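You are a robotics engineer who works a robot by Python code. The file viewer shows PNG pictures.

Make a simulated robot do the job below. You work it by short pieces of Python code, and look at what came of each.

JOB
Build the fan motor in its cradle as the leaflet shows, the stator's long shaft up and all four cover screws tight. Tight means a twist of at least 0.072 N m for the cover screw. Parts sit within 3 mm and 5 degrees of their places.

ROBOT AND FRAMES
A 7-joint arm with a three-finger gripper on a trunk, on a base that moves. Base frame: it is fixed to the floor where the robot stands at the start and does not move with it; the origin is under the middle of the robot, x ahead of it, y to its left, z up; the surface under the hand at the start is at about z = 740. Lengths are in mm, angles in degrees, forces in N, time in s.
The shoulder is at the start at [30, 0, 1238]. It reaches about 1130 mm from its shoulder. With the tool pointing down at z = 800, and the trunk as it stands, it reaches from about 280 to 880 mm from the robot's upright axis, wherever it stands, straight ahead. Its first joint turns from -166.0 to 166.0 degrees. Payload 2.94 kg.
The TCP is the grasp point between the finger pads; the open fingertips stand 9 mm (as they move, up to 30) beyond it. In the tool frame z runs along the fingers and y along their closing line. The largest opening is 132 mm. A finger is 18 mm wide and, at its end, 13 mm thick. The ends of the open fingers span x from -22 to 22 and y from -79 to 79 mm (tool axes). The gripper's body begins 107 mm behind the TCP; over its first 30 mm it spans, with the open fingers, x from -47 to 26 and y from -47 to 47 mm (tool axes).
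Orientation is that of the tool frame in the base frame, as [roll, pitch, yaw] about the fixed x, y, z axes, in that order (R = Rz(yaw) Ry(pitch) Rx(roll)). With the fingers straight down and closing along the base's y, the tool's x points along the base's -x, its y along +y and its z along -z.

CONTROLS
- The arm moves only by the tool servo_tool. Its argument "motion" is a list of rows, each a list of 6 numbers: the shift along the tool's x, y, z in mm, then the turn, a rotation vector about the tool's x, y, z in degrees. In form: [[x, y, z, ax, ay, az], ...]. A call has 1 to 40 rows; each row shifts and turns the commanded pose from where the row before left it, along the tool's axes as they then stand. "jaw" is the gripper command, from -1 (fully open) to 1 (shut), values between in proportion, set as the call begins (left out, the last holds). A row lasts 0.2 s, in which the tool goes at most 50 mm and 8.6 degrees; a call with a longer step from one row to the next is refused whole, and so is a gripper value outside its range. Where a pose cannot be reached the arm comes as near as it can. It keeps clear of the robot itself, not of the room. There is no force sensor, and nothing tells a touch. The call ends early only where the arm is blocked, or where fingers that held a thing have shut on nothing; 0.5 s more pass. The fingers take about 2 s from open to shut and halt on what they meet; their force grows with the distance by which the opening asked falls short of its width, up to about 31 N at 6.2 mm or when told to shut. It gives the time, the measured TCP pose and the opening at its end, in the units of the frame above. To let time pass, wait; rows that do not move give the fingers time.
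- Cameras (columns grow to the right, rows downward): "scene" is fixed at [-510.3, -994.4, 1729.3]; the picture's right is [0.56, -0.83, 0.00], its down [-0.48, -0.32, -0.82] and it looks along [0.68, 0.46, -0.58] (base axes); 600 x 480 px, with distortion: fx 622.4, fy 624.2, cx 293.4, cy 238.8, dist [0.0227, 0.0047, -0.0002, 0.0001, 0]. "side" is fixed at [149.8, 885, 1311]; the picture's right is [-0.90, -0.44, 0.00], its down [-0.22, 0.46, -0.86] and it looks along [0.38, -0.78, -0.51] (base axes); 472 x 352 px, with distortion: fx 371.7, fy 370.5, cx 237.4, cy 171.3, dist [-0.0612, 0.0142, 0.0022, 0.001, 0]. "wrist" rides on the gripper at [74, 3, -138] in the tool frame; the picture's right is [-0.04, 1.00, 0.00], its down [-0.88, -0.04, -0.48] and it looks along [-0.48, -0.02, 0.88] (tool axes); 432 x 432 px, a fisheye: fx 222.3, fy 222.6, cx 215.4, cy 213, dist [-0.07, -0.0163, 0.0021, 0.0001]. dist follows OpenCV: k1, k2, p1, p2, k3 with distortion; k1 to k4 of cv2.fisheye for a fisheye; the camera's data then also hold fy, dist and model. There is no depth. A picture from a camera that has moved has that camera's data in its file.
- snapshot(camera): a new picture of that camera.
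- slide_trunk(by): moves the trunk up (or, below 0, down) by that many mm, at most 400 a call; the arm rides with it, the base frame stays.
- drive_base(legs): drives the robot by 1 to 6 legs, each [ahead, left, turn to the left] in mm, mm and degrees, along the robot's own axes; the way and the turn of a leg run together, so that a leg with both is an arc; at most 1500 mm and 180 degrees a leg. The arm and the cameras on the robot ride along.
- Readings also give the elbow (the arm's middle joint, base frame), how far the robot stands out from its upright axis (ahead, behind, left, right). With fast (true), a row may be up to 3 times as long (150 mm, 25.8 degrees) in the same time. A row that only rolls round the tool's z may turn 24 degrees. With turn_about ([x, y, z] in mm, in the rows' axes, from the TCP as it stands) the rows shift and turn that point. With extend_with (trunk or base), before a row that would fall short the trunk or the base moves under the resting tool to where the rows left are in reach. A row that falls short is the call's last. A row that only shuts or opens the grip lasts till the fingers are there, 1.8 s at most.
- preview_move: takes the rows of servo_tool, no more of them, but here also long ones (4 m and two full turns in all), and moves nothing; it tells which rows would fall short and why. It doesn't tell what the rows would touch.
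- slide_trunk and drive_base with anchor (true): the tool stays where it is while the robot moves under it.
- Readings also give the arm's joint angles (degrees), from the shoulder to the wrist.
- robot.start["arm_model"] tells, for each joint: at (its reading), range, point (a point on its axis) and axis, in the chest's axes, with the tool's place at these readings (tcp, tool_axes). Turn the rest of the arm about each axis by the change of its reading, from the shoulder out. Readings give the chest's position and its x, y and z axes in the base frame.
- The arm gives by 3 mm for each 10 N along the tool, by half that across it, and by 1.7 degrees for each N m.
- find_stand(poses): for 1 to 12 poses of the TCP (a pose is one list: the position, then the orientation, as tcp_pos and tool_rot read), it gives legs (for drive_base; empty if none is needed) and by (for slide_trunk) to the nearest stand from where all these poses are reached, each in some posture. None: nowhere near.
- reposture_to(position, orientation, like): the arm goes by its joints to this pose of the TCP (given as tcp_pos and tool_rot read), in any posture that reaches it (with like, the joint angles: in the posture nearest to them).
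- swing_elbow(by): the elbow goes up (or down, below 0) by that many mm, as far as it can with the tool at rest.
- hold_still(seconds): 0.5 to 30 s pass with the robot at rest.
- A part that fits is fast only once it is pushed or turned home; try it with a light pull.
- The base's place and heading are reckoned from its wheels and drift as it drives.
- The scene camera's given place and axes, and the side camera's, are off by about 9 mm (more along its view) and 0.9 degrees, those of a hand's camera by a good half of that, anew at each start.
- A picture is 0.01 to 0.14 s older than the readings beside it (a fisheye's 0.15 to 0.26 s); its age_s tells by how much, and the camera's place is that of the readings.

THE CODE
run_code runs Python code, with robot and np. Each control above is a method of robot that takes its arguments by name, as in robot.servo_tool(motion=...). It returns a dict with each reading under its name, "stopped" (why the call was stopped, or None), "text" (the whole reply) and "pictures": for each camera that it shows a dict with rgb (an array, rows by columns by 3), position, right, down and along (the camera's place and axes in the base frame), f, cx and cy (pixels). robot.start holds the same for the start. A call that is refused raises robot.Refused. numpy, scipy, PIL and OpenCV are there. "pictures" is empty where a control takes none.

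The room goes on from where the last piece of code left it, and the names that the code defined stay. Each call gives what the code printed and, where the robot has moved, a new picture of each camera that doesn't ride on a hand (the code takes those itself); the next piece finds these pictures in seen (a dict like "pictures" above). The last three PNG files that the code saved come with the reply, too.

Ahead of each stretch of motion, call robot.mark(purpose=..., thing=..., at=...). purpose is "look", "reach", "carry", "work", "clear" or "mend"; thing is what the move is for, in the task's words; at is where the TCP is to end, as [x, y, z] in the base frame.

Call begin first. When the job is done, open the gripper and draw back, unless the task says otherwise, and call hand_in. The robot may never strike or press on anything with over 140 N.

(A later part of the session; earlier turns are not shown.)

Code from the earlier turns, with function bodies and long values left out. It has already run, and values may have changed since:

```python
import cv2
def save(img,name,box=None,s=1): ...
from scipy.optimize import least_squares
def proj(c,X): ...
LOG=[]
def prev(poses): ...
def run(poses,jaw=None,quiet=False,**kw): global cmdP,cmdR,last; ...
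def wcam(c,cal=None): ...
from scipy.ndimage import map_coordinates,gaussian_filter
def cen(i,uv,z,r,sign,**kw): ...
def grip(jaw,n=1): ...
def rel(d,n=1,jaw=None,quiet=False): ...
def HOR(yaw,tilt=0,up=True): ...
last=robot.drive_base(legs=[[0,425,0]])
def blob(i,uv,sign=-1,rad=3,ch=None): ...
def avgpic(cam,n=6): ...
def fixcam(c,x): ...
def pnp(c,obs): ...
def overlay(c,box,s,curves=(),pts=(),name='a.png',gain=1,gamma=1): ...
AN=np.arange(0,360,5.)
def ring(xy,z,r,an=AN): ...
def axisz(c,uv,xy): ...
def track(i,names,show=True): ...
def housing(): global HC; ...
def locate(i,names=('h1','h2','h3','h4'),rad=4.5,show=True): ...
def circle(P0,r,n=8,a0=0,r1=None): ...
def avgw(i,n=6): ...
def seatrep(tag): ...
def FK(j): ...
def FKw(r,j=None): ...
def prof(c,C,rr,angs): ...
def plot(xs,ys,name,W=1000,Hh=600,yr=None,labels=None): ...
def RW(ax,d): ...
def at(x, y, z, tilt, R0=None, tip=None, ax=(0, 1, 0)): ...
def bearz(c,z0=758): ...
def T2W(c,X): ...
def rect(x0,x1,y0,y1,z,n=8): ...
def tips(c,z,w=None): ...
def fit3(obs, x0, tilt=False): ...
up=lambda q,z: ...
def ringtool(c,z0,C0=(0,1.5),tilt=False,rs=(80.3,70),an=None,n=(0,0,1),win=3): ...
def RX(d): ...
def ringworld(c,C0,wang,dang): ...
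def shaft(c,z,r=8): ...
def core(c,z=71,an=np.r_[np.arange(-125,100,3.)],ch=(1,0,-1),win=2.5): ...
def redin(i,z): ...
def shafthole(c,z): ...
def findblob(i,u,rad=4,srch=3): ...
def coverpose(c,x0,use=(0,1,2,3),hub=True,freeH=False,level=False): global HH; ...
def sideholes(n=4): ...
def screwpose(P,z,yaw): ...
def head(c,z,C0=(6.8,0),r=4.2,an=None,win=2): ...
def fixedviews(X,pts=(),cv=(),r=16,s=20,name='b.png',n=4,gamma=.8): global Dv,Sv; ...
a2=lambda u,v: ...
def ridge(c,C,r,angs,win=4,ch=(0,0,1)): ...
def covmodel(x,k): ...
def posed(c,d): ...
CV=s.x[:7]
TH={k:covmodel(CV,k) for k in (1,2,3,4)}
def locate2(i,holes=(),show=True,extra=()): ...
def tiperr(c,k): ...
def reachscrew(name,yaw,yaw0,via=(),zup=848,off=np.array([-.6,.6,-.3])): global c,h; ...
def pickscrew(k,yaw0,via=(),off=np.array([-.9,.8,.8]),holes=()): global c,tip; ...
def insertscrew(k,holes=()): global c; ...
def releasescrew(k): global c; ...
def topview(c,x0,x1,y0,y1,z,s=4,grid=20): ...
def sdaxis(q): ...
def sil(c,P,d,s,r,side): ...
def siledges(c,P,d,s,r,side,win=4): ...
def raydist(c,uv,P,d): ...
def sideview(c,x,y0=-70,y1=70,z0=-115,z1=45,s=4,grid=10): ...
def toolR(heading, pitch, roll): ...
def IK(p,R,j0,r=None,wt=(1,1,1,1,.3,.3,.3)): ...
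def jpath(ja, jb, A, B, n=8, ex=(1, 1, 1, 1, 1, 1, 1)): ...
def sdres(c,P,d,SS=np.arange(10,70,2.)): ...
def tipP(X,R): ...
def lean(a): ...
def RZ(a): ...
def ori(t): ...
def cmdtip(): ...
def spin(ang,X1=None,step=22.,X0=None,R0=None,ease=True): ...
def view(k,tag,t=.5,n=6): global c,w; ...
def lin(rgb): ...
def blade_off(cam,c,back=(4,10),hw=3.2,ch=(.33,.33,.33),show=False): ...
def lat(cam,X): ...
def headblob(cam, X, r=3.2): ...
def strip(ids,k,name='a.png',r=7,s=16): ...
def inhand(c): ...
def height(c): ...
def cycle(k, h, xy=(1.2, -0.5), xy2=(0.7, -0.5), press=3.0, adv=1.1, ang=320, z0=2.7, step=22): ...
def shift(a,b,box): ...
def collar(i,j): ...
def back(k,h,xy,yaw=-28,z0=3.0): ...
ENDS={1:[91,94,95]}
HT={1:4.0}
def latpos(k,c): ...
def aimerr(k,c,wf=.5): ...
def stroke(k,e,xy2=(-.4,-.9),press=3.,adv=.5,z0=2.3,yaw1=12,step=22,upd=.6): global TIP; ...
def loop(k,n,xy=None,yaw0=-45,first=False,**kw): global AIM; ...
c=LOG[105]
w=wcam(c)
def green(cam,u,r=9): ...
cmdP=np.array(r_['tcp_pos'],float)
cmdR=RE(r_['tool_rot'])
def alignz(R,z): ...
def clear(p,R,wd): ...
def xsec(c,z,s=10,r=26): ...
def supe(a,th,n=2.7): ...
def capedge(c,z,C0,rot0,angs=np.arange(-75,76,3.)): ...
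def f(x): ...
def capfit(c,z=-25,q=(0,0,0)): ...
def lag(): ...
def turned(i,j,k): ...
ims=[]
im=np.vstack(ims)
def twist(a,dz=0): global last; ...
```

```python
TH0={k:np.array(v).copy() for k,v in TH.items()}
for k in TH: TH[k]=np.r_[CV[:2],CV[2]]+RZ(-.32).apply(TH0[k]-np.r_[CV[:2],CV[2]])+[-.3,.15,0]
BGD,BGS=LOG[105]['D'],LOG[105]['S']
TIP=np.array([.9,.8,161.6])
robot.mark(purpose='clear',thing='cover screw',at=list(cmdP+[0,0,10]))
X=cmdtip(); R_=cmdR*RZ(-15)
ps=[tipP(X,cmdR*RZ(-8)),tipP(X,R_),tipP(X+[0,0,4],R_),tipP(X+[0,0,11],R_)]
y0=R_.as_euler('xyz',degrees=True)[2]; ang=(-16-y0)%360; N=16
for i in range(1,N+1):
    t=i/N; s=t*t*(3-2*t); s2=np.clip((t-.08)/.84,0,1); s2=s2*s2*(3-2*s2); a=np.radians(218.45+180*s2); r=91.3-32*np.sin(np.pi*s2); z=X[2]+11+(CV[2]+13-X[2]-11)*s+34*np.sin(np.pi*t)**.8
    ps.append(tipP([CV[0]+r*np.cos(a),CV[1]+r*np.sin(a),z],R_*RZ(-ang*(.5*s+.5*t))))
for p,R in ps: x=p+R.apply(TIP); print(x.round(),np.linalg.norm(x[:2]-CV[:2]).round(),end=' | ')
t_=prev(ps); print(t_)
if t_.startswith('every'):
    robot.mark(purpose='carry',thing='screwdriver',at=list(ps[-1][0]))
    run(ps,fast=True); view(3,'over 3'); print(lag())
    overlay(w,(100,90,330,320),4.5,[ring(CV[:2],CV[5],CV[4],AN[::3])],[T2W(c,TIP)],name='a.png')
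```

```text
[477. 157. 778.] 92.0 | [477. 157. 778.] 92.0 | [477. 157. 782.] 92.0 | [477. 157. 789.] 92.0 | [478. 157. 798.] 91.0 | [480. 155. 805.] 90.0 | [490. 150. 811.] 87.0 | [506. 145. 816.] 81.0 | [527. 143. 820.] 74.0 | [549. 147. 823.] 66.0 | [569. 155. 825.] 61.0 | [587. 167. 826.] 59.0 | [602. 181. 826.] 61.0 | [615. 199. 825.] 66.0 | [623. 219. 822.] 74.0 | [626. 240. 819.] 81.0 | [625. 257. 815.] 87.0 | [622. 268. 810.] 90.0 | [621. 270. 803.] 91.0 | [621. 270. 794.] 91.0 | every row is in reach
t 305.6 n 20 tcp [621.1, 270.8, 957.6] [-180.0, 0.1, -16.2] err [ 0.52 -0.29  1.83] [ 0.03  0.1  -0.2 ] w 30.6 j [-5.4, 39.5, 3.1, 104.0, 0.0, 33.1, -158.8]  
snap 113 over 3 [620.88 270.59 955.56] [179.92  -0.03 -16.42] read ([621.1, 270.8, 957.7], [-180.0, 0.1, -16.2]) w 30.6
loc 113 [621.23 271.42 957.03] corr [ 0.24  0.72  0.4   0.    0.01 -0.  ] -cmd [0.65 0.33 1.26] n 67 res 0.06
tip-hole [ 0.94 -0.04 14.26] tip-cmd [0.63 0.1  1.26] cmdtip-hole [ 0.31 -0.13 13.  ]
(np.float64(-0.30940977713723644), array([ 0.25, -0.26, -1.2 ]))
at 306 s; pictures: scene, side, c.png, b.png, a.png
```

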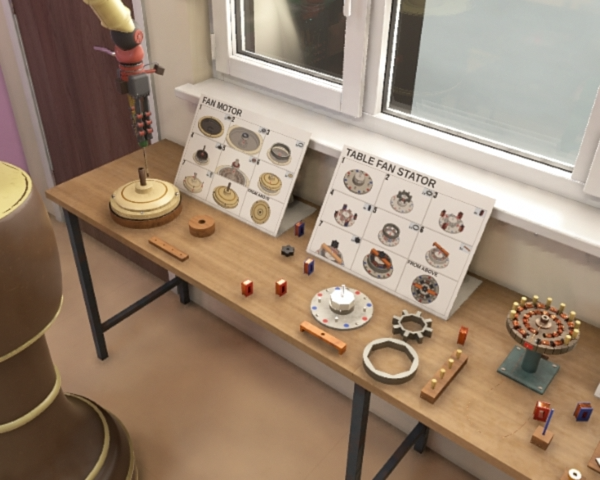

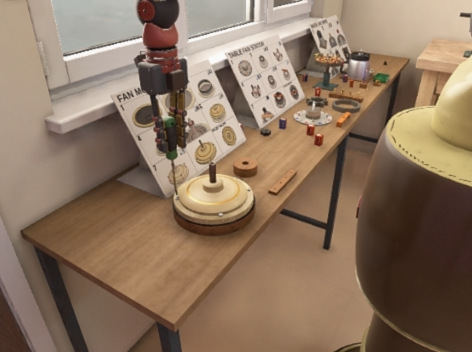

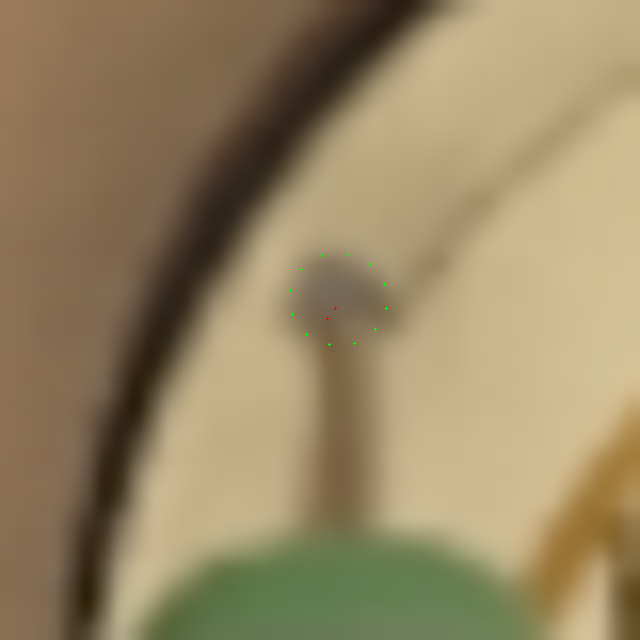

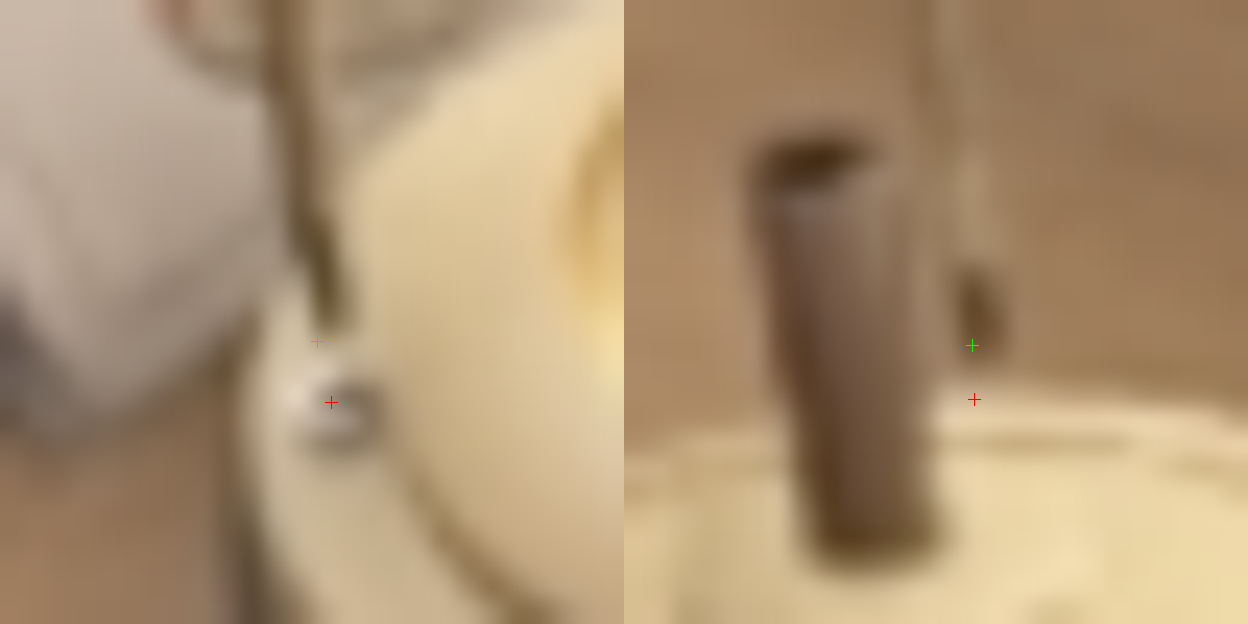

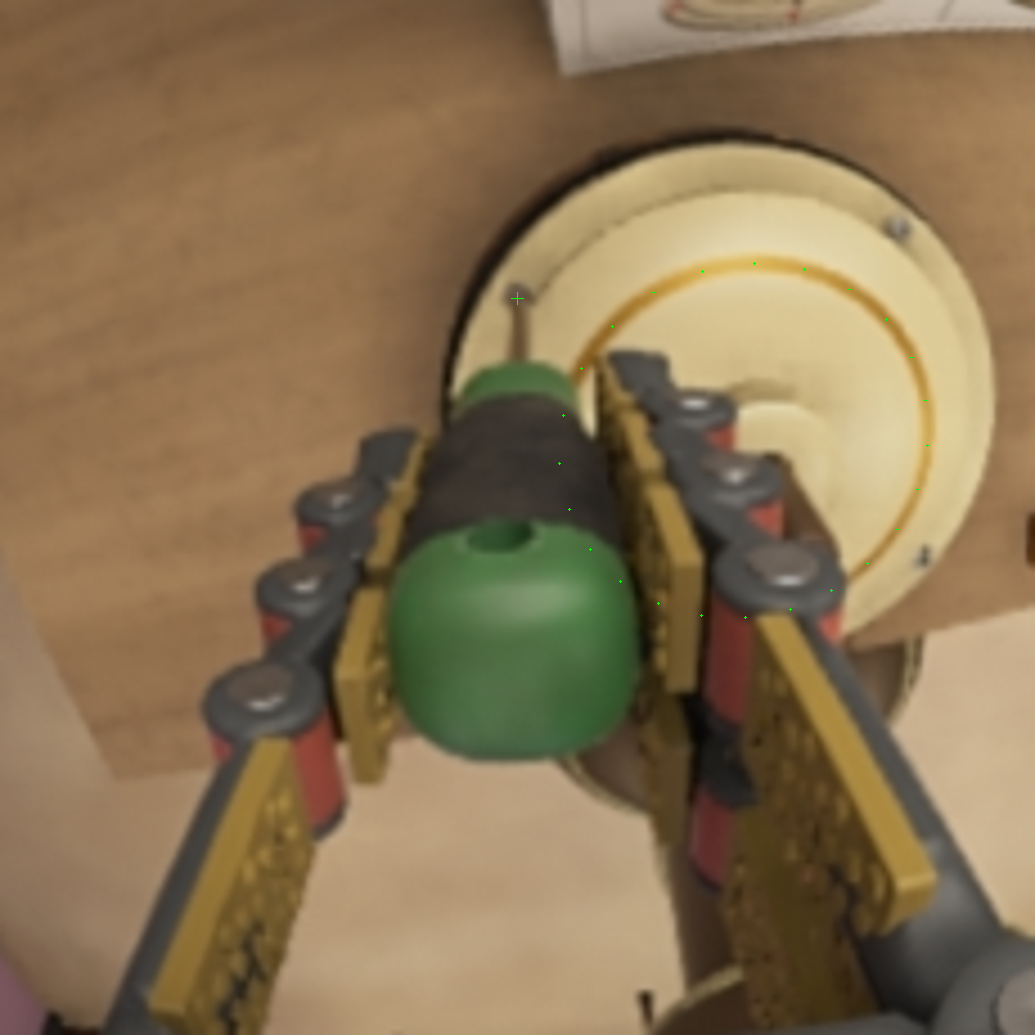

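```python
X=cmdtip(); H3=TH[3]; A=X[:2]-[.3,-.2]
robot.mark(purpose='work',thing='cover screw',at=list(tipP([A[0],A[1],H3[2]+1.5],cmdR)[0]))
run([tipP([A[0],A[1],H3[2]+z],cmdR) for z in (11.5,8.5,5,2)]); view(3,'engaged'); print(height(c),lag())
ps=spin(320,H3+[-.4,-.5,0],step=22)
run(ps,fast=True); view(3,'stroke'); print(height(c),lag(),collar(c['id']-1,c['id']),collar(c['id']-2,c['id']-1)); ENDS[3]=[c['id']]
strip([113,114,115],3)
overlay(w,(100,90,330,320),4.5,[ring(CV[:2],CV[5],CV[4],AN[::3])],[T2W(c,TIP)],name='c.png')
```

```text
t 307.1 n 4 tcp [620.6, 271.8, 948.8] [-180.0, 0.2, -16.2] err [0.32 0.51 4.03] [ 0.06  0.19 -0.2 ] w 30.6 j [-5.4, 40.1, 3.4, 103.7, 0.4, 32.6, -159.1]  
snap 114 engaged [620.11 271.88 947.28] [-179.97    0.14  -16.27] read ([620.7, 271.4, 948.8], [-179.9, 0.2, -16.3]) w 30.6
loc 114 [620.76 272.21 948.83] corr [ 0.35  0.57  0.79 -0.    0.02 -0.  ] -cmd [0.48 0.92 4.05] n 65 res 0.08
tip-hole [0.09 1.17 6.05] tip-cmd [0.08 1.1  4.05] cmdtip-hole [0.01 0.07 2.  ]
6.97 (np.float64(-0.2865548469212135), array([ 0.48, -0.12, -0.64]))
t 311.3 n 16 tcp [619.9, 270.8, 945.5] [-180.0, -0.1, 23.9] err [0.54 0.73 2.73] [ 0.04 -0.09 -0.1 ] w 30.6 j [-5.3, 37.5, 8.8, 100.7, 0.3, 32.6, 160.8]  
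snap 115 stroke [620.1  270.48 946.14] [179.96  -0.04  23.78] read ([620.0, 270.9, 945.5], [-180.0, -0.1, 23.9]) w 30.6
loc 115 [620.45 270.89 945.68] corr [ 0.4   0.2  -0.14  0.01 -0.01  0.  ] -cmd [1.09 0.82 2.91] n 2 res 0.15
tip-hole [0.86 0.29 2.91] tip-cmd [1.26 0.79 2.91] cmdtip-hole [-0.4 -0.5  0. ]
nan (np.float64(-0.16204011822079492), array([ 0.57,  0.22, -1.91])) (array([-0.57,  1.49, -2.14]), [array([-0.1, -0.2]), array([-0.1,  0.1])]) (array([-0.73,  0.99, -7.47]), [array([0.1, 0.2]), array([ 0.1, -0.1])])
at 312 s; pictures: scene, side, b.png, a.png, c.png
```

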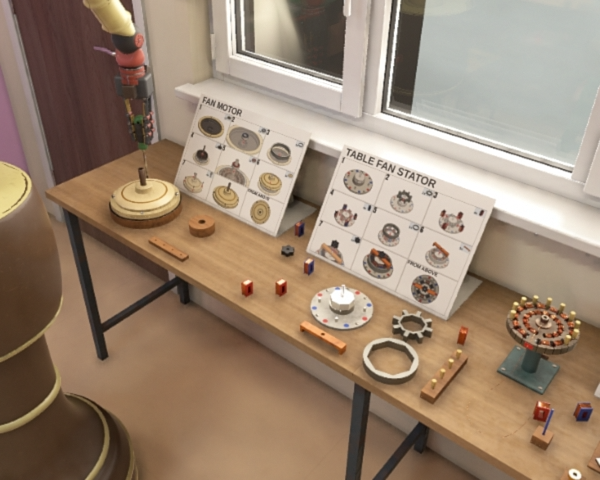

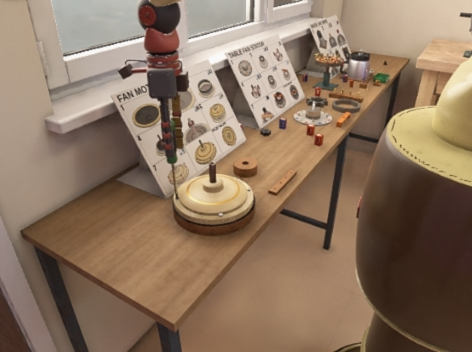

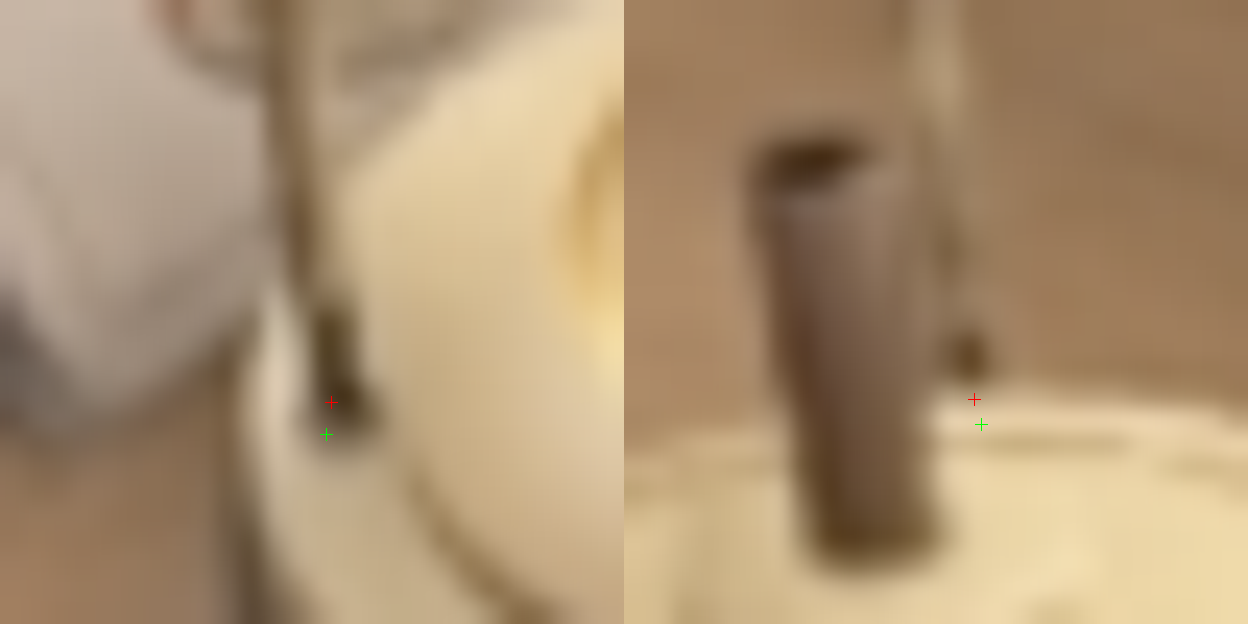

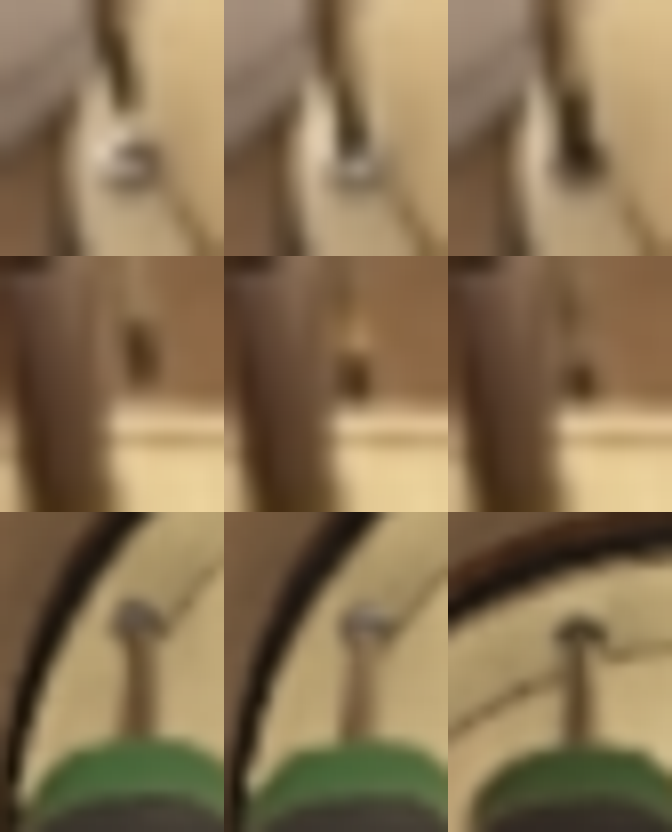

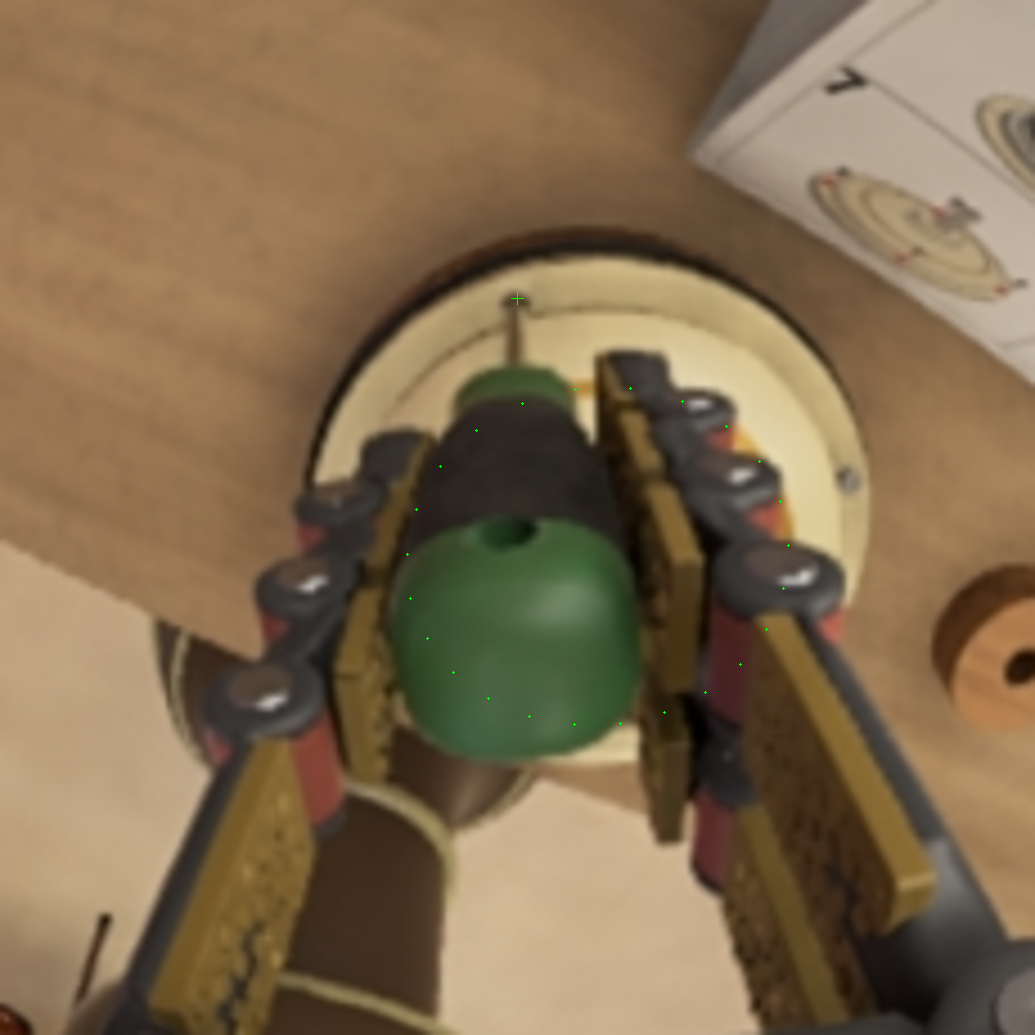

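```python
def wshift(a,b,box):
    f=[]
    for c_ in (a,b):
        im=gaussian_filter(np.asarray(c_['rgb'],float),(.6,.6,0)); f.append(np.clip((im[...,1]-im[...,0])/(im[...,1]+im[...,0]+20),0,None)*100)
    yy,xx=np.mgrid[box[1]:box[3],box[0]:box[2]]
    return least_squares(lambda d:(map_coordinates(f[1],[yy+d[1],xx+d[0]],order=3)*d[2]-f[0][yy,xx]).ravel(),[0,0,1.]).x[:2]
def drift(i,j):
    a=wshift(LOG[i],LOG[j],(197,166,232,187)); b_=wshift(LOG[i],LOG[j],(184,222,246,264)); b2=wshift(LOG[i],LOG[j],(184,200,246,264))
    col=np.array([-a[1]*.97,a[0]*.9]); cap=np.array([-b2[1]*.68,b_[0]*.57]); return col,(col-cap)*1.35
def holeu(c):
    im=np.asarray(c['rgb'],float); g=gaussian_filter(im[...,1]+im[...,0],(.5,.5)); best=None
    yy,xx=np.mgrid[-6:6.1:.5,-11:11.1:.5]; e=np.hypot(xx/7,yy/3.4); ins=e<.85; out=(e>1.15)&(e<1.55)&(yy>0)
    def sc(p): v=np.log(map_coordinates(g,[yy+p[1],xx+p[0]],order=1)); return v[ins].mean()-v[out].mean()
    G_=[(sc((u,v)),u,v) for u in np.arange(196,226,1.) for v in np.arange(205,217,1.)]; _,u,v=min(G_)
    _,u,v=min((sc((u+a,v+b_)),u+a,v+b_) for a in np.arange(-1,1.01,.1) for b_ in np.arange(-1,1.01,.2)); return np.array([u,v])
print([(i,holeu(LOG[i])) for i in range(108,116)],drift(113,114),drift(114,115))
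REFID={3:114}; YAW={3:(-16,24)}; HT[3]=4.2; AIMS={3:np.array([.2,-.2])}; NST={3:1}
def aim2(k):
    r=LOG[REFID[k]]; col,ext=drift(r['id'],c['id']); R=c['rot']
    e1=(T2W(c,TIP)-T2W(r,TIP)+R.apply(np.r_[col+ext,0]))[:2]; e2=(collar(r['id'],c['id'])[0]+R.apply(np.r_[ext,0]))[:2]
    print('aim ring',e1,'collar',e2,'drift',col+ext,'lat',latpos(k,c)-latpos(k,r)); return e1,e2
def windback(k,z0=1.5):
    Hk=TH[k]; X=cmdtip(); zu=Hk[2]+HT[k]+6-z0; ang=(YAW[k][0]-cmdR.as_euler('xyz',degrees=True)[2])%360
    ps=[tipP([X[0],X[1],(X[2]+zu)/2],cmdR),tipP([X[0],X[1],zu],cmdR)]+spin(-ang,np.r_[Hk[:2]+AIMS[k],zu],step=24,X0=[X[0],X[1],zu])
    robot.mark(purpose='work',thing='cover screw',at=list(ps[-1][0]))
    run(ps,fast=True,quiet=True)
    with contextlib.redirect_stdout(io.StringIO()): view(k,'back')
    e1,e2=aim2(k); e=e2 if k==4 else (e1+e2)/2; AIMS[k]=AIMS[k]-.6*e; return e
def drive(k,e,ang=None,xy2=(-.6,-.6),press=3.,z0=1.5):
    Hk=TH[k]; X=cmdtip(); ze=Hk[2]+HT[k]-z0-press; A=X[:2]-e; full=ang is None
    if full: ang=(YAW[k][0]-YAW[k][1])%360
    ps=[tipP([A[0],A[1],X[2]+(ze+1-X[2])*t],cmdR) for t in (.05,.3,.65,1)]
    sp=spin(ang,np.r_[Hk[:2]+xy2,ze-.55*ang/320],step=22,X0=np.r_[Hk[:2]+xy2,ze]); dxy=np.r_[A-Hk[:2]-xy2,0]
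    ps+=[(p+dxy*max(0,1-(i+1)/4),R) for i,(p,R) in enumerate(sp)]
    robot.mark(purpose='work',thing='cover screw',at=list(ps[-1][0]))
    run(ps,fast=True,quiet=True)
    with contextlib.redirect_stdout(io.StringIO()): view(k,'stroke')
    l,q=lag(); dz=np.nan; NST[k]+=1
    if full: dz=collar(ENDS[k][-1],c['id'])[0][2]; ENDS[k].append(c['id']); HT[k]-=.55
    print('>>> stroke',NST[k],'id',c['id'],'dz %.2f'%dz,'total',collar(ENDS[k][0],c['id'])[0],'h',height(c),'lag %.2f'%l,'cap',q[:2],'hole',holeu(c),'drift',sum(drift(ENDS[k][0],c['id'])),'err',c['tcp']-cmdP,'t',last['t'])
    return dz,l
import io,contextlib
def runin(k,n,**kw):
    for i in range(n):
        e=windback(k)
        if np.linalg.norm(e)>2.5: print('large aim error'); break
        dz,l=drive(k,e,**kw)
        if not(-.85<dz<-.36) or l>.6 or last['stopped']: print('check'); break
    strip(ENDS[k][-7:]+([c['id']] if c['id']!=ENDS[k][-1] else []),k)
runin(3,2)
```

```text
[(108, array([211.5, 211.6])), (109, array([211.5, 212. ])), (110, array([212., 212.])), (111, array([211.5, 211. ])), (112, array([209., 211.])), (113, array([211.5, 209. ])), (114, array([211.5, 208.6])), (115, array([213., 208.]))] (array([-0.25, -0.33]), array([-0.48, -0.64])) (array([-0.38,  0.47]), array([-0.4 ,  0.42]))
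aim ring [-0.35  0.69] collar [-0.72  0.64] drift [-1.01 -0.92] lat [-0.16 -0.14]
>>> stroke 2 id 117 dz -0.57 total [-0.41 -0.3  -0.57] h nan lag 0.06 cap [0.36 0.09] hole [213.  208.4] drift [ 1.02 -0.05] err [0.89 0.71 3.79] t 321.1
aim ring [-0.36 -0.83] collar [ 0.1  -0.66] drift [ 0.01 -0.85] lat [ 0.87 -0.08]
>>> stroke 3 id 119 dz -0.75 total [-0.83 -0.25 -1.32] h nan lag 0.08 cap [0.2  0.24] hole [213.5 208.4] drift [ 0.99 -0.25] err [0.57 0.29 3.61] t 330.3
at 330 s; pictures: scene, side, c.png, b.png, a.png
```

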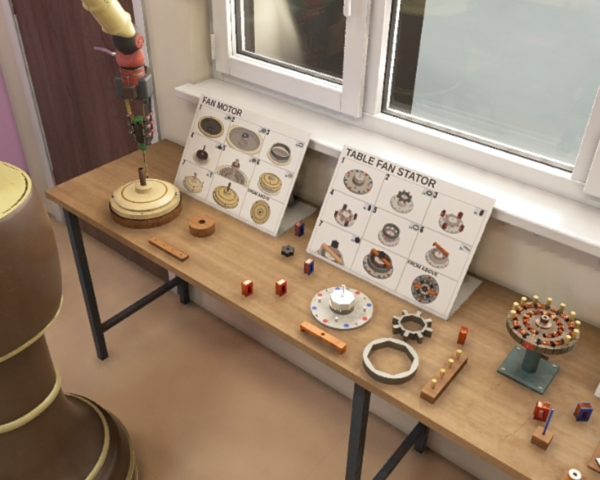

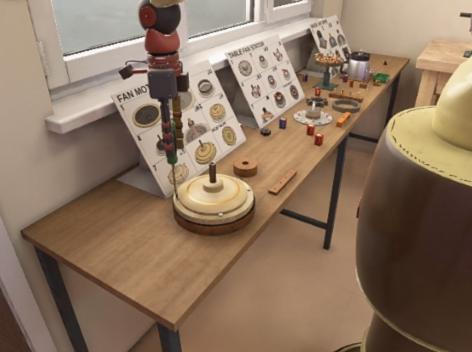

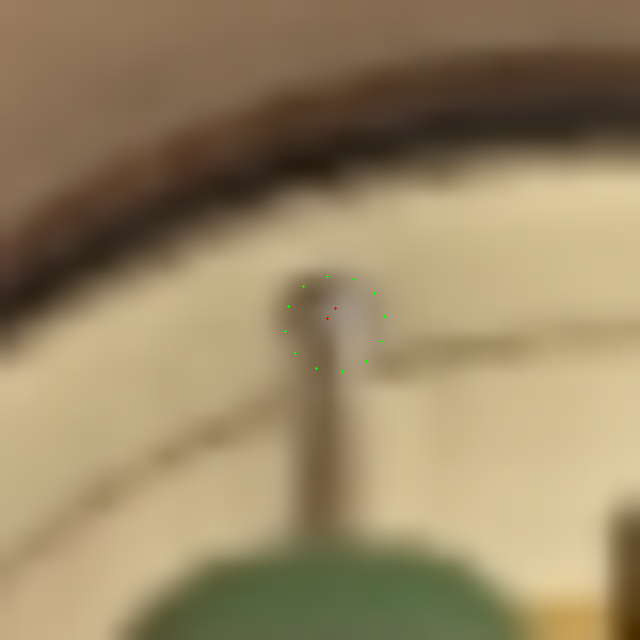

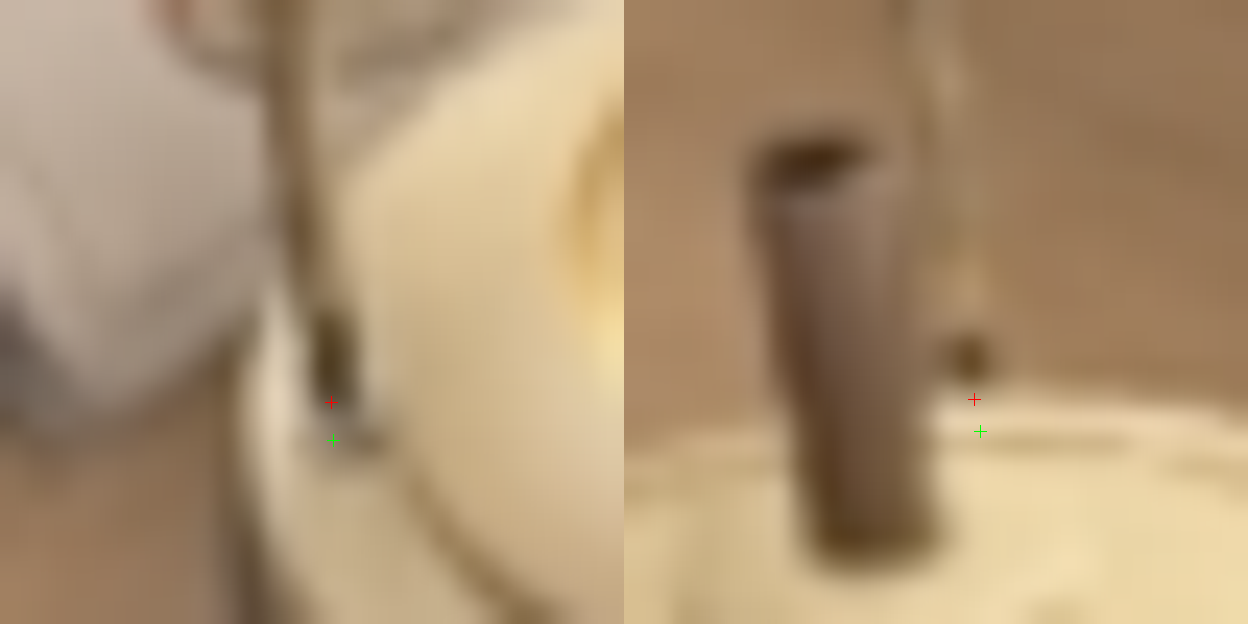

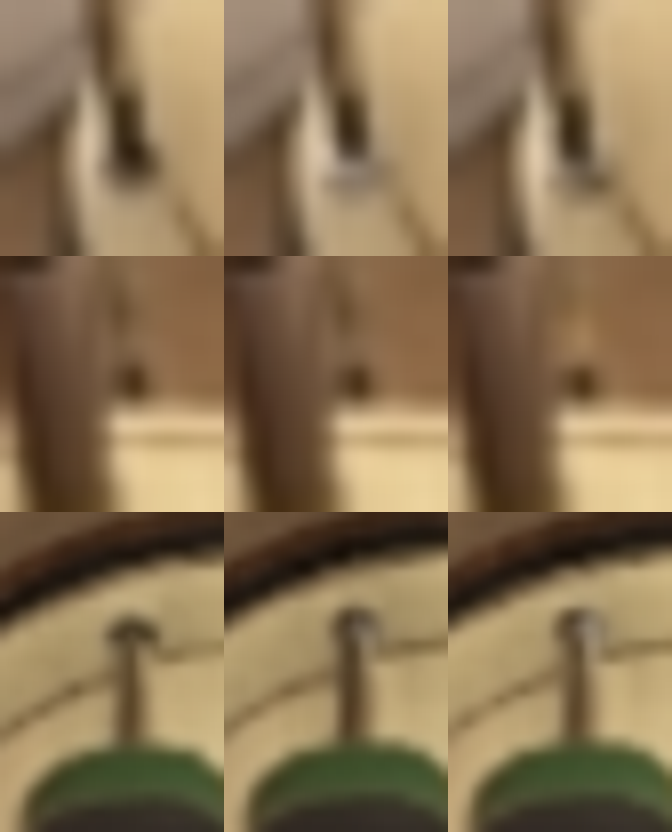

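```python
print([collar(91,j_)[0][2].round(2) for j_ in (94,95,97,99,101,103)])
runin(3,2)
print([(i,height(LOG[i]),collar(114,i)[0][2].round(2)) for i in (113,114,116,118,120,122)])
```

```text
[np.float64(-0.54), np.float64(-0.96), np.float64(-1.64), np.float64(-2.45), np.float64(-2.91), np.float64(-3.2)]
aim ring [ 0.79 -0.25] collar [ 0.66 -0.19] drift [ 0.01 -0.97] lat [-0.44  0.87]
>>> stroke 4 id 121 dz -0.51 total [-1.53  0.05 -1.82] h nan lag 0.02 cap [0.28 0.07] hole [213.  208.6] drift [ 1.07 -0.06] err [-0.16  0.79  4.58] t 339.5
aim ring [0.95 0.48] collar [0.73 0.34] drift [ 0.26 -0.93] lat [-1.44  0.58]
>>> stroke 5 id 123 dz -0.52 total [-1.42 -0.13 -2.34] h nan lag 0.18 cap [0.17 0.11] hole [213.5 208.4] drift [1.44 0.01] err [-0.1   0.26  3.24] t 348.6
[(113, 14.77, np.float64(7.48)), (114, 6.97, np.float64(-0.0)), (116, 10.35, np.float64(3.14)), (118, 11.1, np.float64(4.25)), (120, 9.98, np.float64(3.28)), (122, 10.23, np.float64(3.67))]
at 349 s; pictures: scene, side, c.png, b.png, a.png
```

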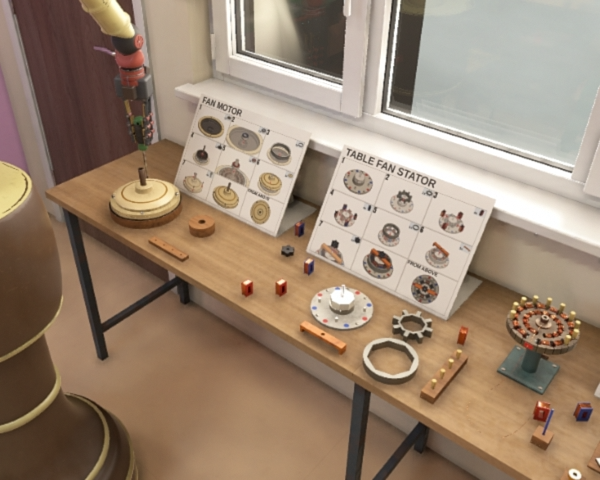

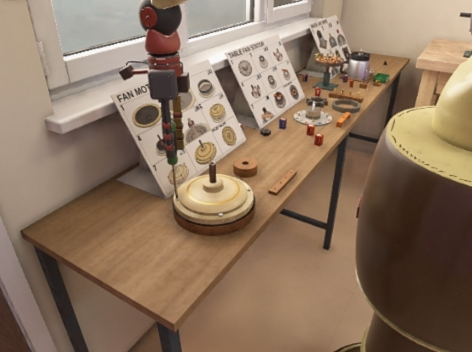

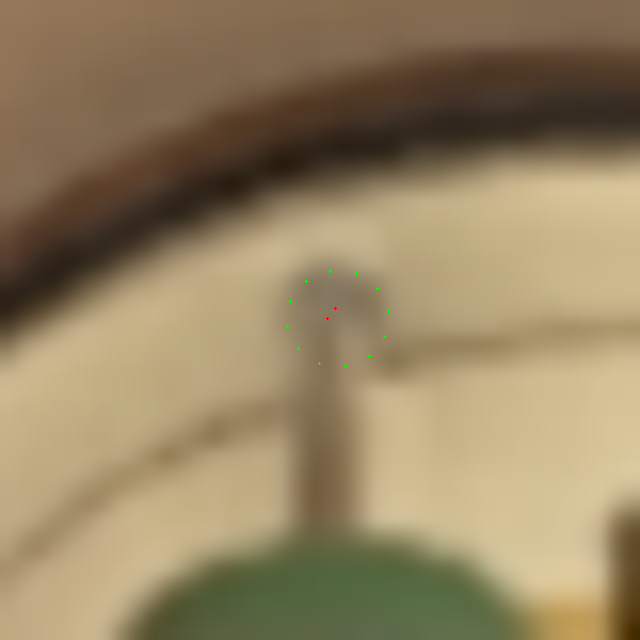

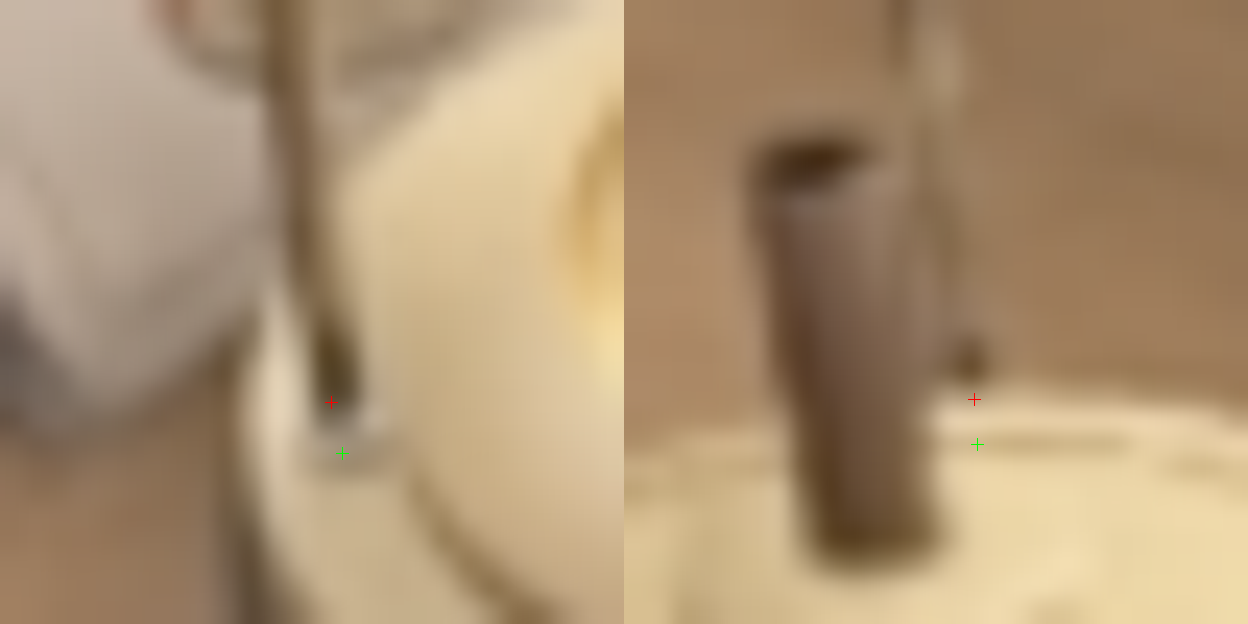

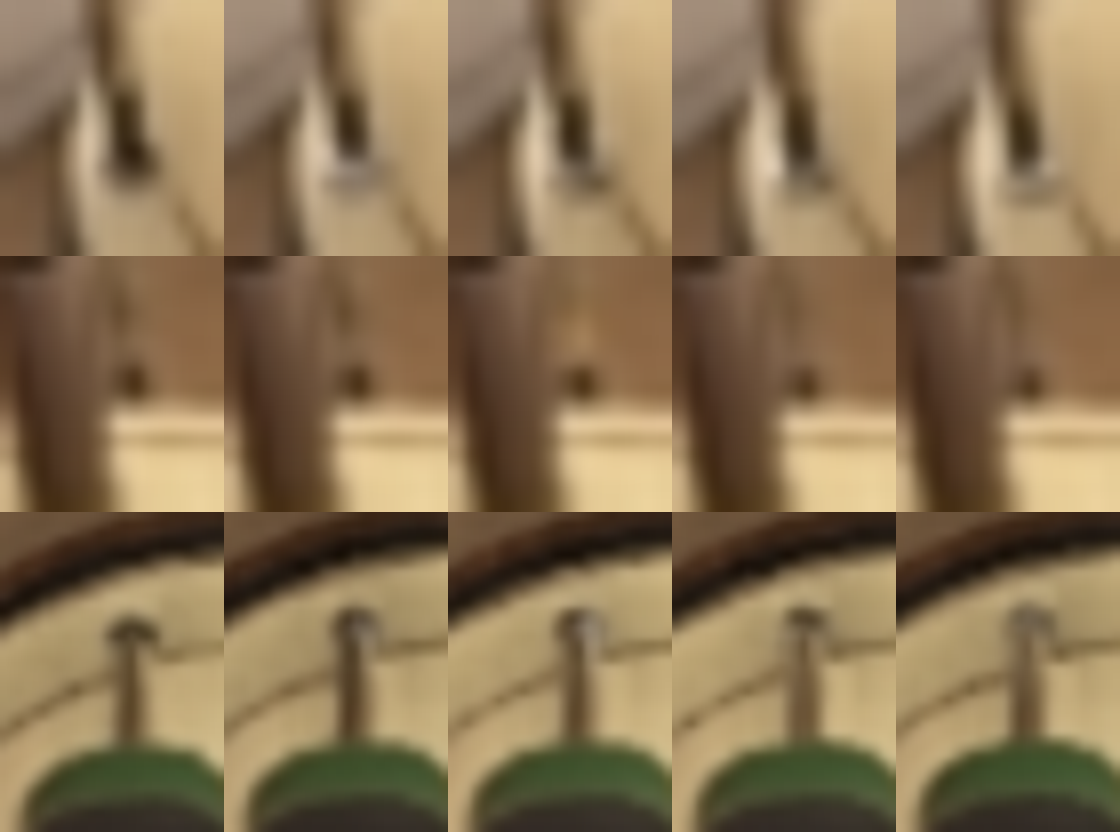

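```python
def feel(k,step=20,thr=.62):
    robot.mark(purpose='work',thing='cover screw',at=list(cmdP))
    while True:
        left=(cmdR.as_euler('xyz',degrees=True)[2]-YAW[k][1]+1)%360-1
        if left<2: return False
        l,q=twist(left/np.ceil(left/step-.01),-.04)
        if l>thr or q[1]>Q0[1]+.6 or last['stopped']: return True
Q0=np.array([.2,.1])
e=windback(3)
if np.linalg.norm(e)<2.5:
    dz,l=drive(3,e,ang=240)
    hit=l>.6 or feel(3,20)
    view(3,'stroke 6'); print(hit,lag(),holeu(c),collar(115,c['id']))
    save(np.hstack([overlay(LOG[i],(175,140,260,275),5,name=None,gamma=.7) for i in (123,c['id']-1,c['id'])]),'a.png')
```

```text
aim ring [-0.01 -0.68] collar [-0.15 -0.82] drift [ 0.73 -0.7 ] lat [ 0.69 -1.  ]
>>> stroke 6 id 125 dz nan total [-2.03 -1.39 -2.28] h 1.77 lag 0.24 cap [ 0.31 -0.17] hole [210.5 209. ] drift [ 2.09 -1.83] err [-0.32  1.67  4.53] t 357.1
yaw 84 lag 0.26 cap [ 0.26 -0.56 -2.05] w 30.6 z err 4.5 t 357.7
yaw 64 lag 0.42 cap [ 0.24 -0.46 -6.38] w 30.6 z err 4.5 t 358.9
yaw 44 lag 0.54 cap [ 0.16  0.15 -0.83] w 30.6 z err 3.8 t 359.5
yaw 24 lag 0.09 cap [ 0.11  0.15 -2.3 ] w 30.6 z err 3.8 t 360.2
snap 126 stroke 6 [619.66 269.4  942.46] [-179.92   -0.04   24.38] read ([619.5, 270.0, 943.5], [-179.9, 0.0, 24.3]) w 30.6
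loc 126 [619.19 269.91 942.97] corr [-0.39  0.22 -0.01  0.01  0.01 -0.01] -cmd [ 0.03 -0.05  3.27] n 3 res 0.07
tip-hole [-0.58 -0.38  0.19] tip-cmd [0.02 0.22 3.27] cmdtip-hole [-0.6  -0.6  -3.07]
False (np.float64(0.33892737031621106), array([ 0.02, -0.04, -2.76])) [213.5 208.6] (array([-1.36, -0.6 , -3.04]), [array([-0., -0.]), array([-0.,  0.])])
at 361 s; pictures: scene, side, c.png, b.png, a.png
```

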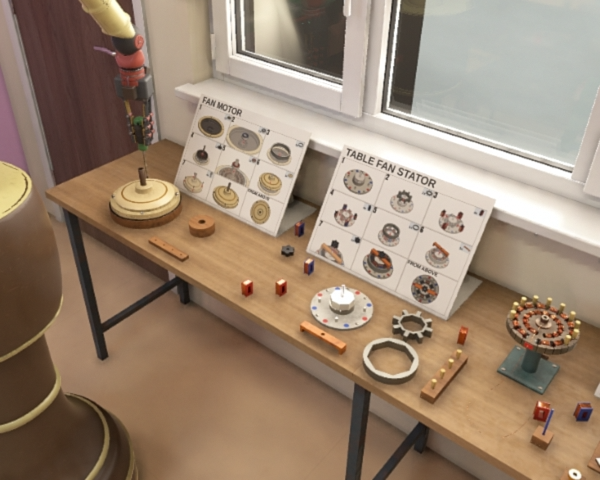

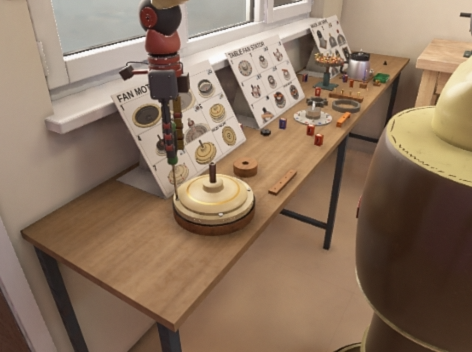

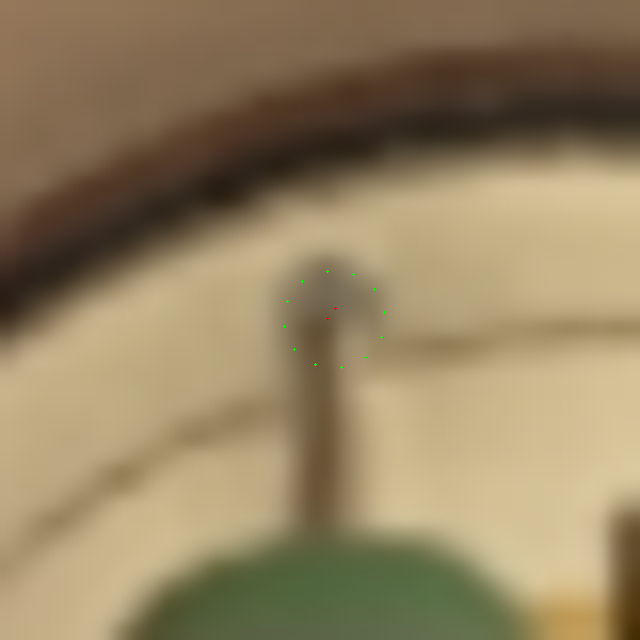

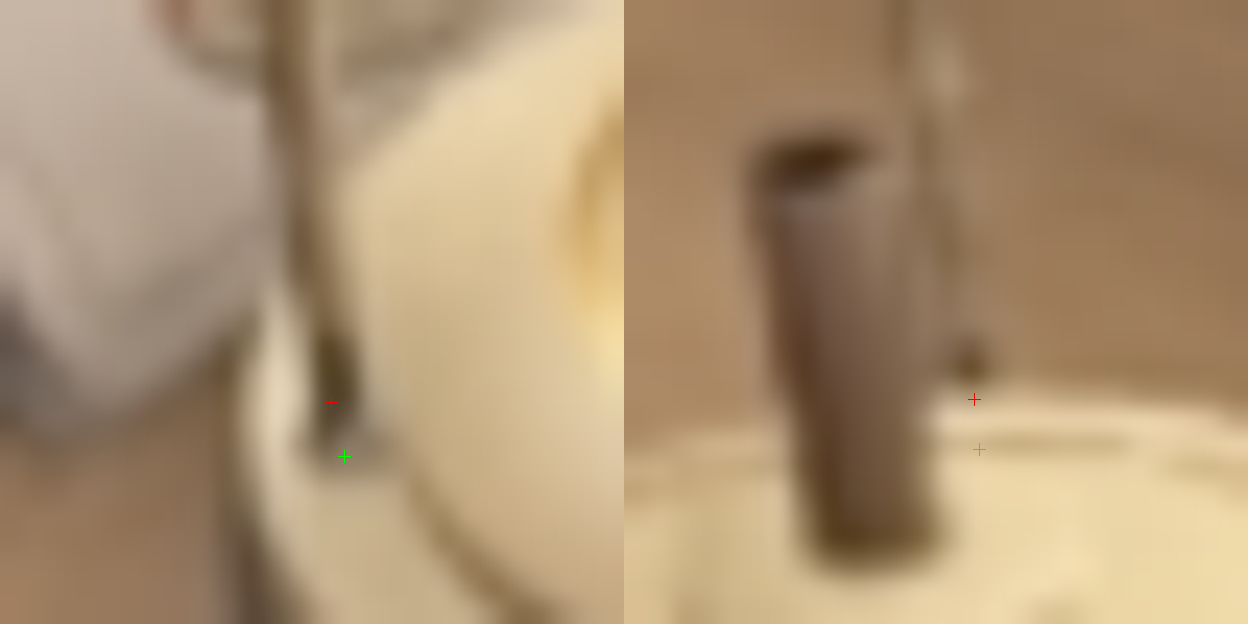

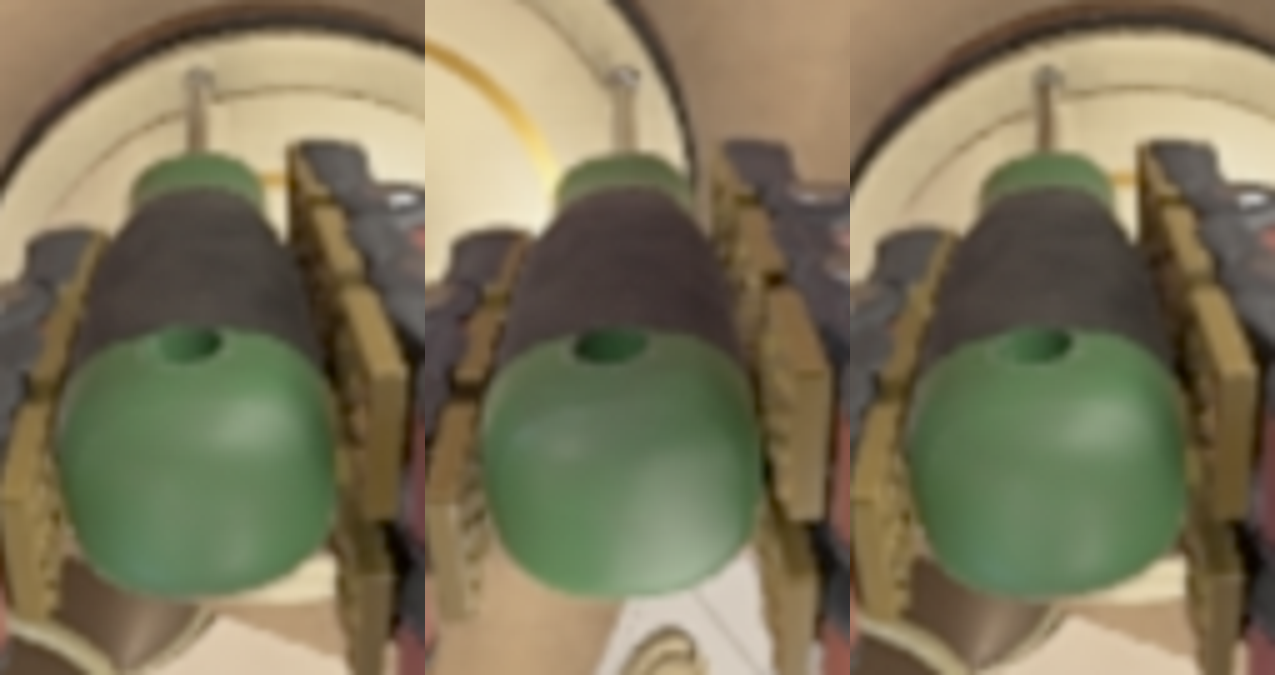

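```python
ENDS[3].append(126); HT[3]-=.6
e=windback(3)
if np.linalg.norm(e)<2.5:
    dz,l=drive(3,e,ang=30)
    hit=l>.65 or feel(3,21,thr=.7)
    view(3,'stroke 7'); print(hit,lag(),holeu(c),collar(115,c['id']),height(c))
    save(np.hstack([overlay(LOG[i],(175,140,260,275),5,name=None,gamma=.7) for i in (126,c['id']-1,c['id'])]),'a.png')
```

```text
aim ring [ 0.82 -0.26] collar [0.6  0.07] drift [ 0.93 -0.84] lat [-0.69  0.49]
>>> stroke 7 id 128 dz nan total [-0.   -2.3  -1.07] h 2.86 lag 0.28 cap [ 0.23 -0.12] hole [211. 209.] drift [ 1.75 -3.94] err [0.21 0.64 5.84] t 367.6
yaw -67 lag 0.28 cap [ 0.4  -0.18 -2.29] w 30.6 z err 4.2 t 368.2
yaw -87 lag 0.44 cap [ 0.33 -0.28 -3.87] w 30.6 z err 4.2 t 369.1
yaw -108 lag 0.51 cap [ 0.33 -0.39 -3.3 ] w 30.6 z err 3.9 t 369.8
yaw -129 lag 0.49 cap [ 0.32 -0.15 -3.05] w 30.6 z err 3.9 t 370.8
yaw -150 lag 0.32 cap [ 0.47 -0.29 -4.11] w 30.6 z err 5.0 t 371.5
yaw -170 lag 0.37 cap [ 0.47 -0.21 -5.27] w 30.6 z err 5.0 t 372.4
yaw 169 lag 0.42 cap [ 0.4  -0.03 -4.7 ] w 30.6 z err 3.6 t 373.3
yaw 148 lag 0.38 cap [ 0.29 -0.15 -0.54] w 30.6 z err 3.6 t 374.3
yaw 128 lag 0.60 cap [ 0.36 -0.03 -0.7 ] w 30.6 z err 5.4 t 375.2
yaw 107 lag 0.68 cap [ 0.36 -0.21 -2.45] w 30.6 z err 3.9 t 375.8
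yaw 86 lag 0.63 cap [ 0.45 -0.33 -1.81] w 30.6 z err 3.9 t 376.5
yaw 65 lag 0.78 cap [ 0.3  -0.05 -5.09] w 30.6 z err 3.9 t 377.2
snap 129 stroke 7 [619.47 268.91 943.32] [179.83   0.1   66.02] read ([617.6, 270.1, 943.0], [179.8, 0.0, 66.1]) w 30.6
loc 129 [618.71 270.49 943.06] corr [ 0.17  0.98 -0.11  0.01 -0.   -0.01] -cmd [-0.4   1.15  3.91] n 47 res 0.06
tip-hole [-0.77  0.35  0.28] tip-cmd [-0.07  0.74  3.91] cmdtip-hole [-0.7  -0.38 -3.63]
True (np.float64(0.6326115864235449), array([ 0.04, -0.62, -7.06])) [211.5 209. ] (array([-1.71, -0.54, -2.76]), [array([-0.1, -0.1]), array([-0. ,  0.1])]) 0.61
at 378 s; pictures: scene, side, c.png, b.png, a.png
```

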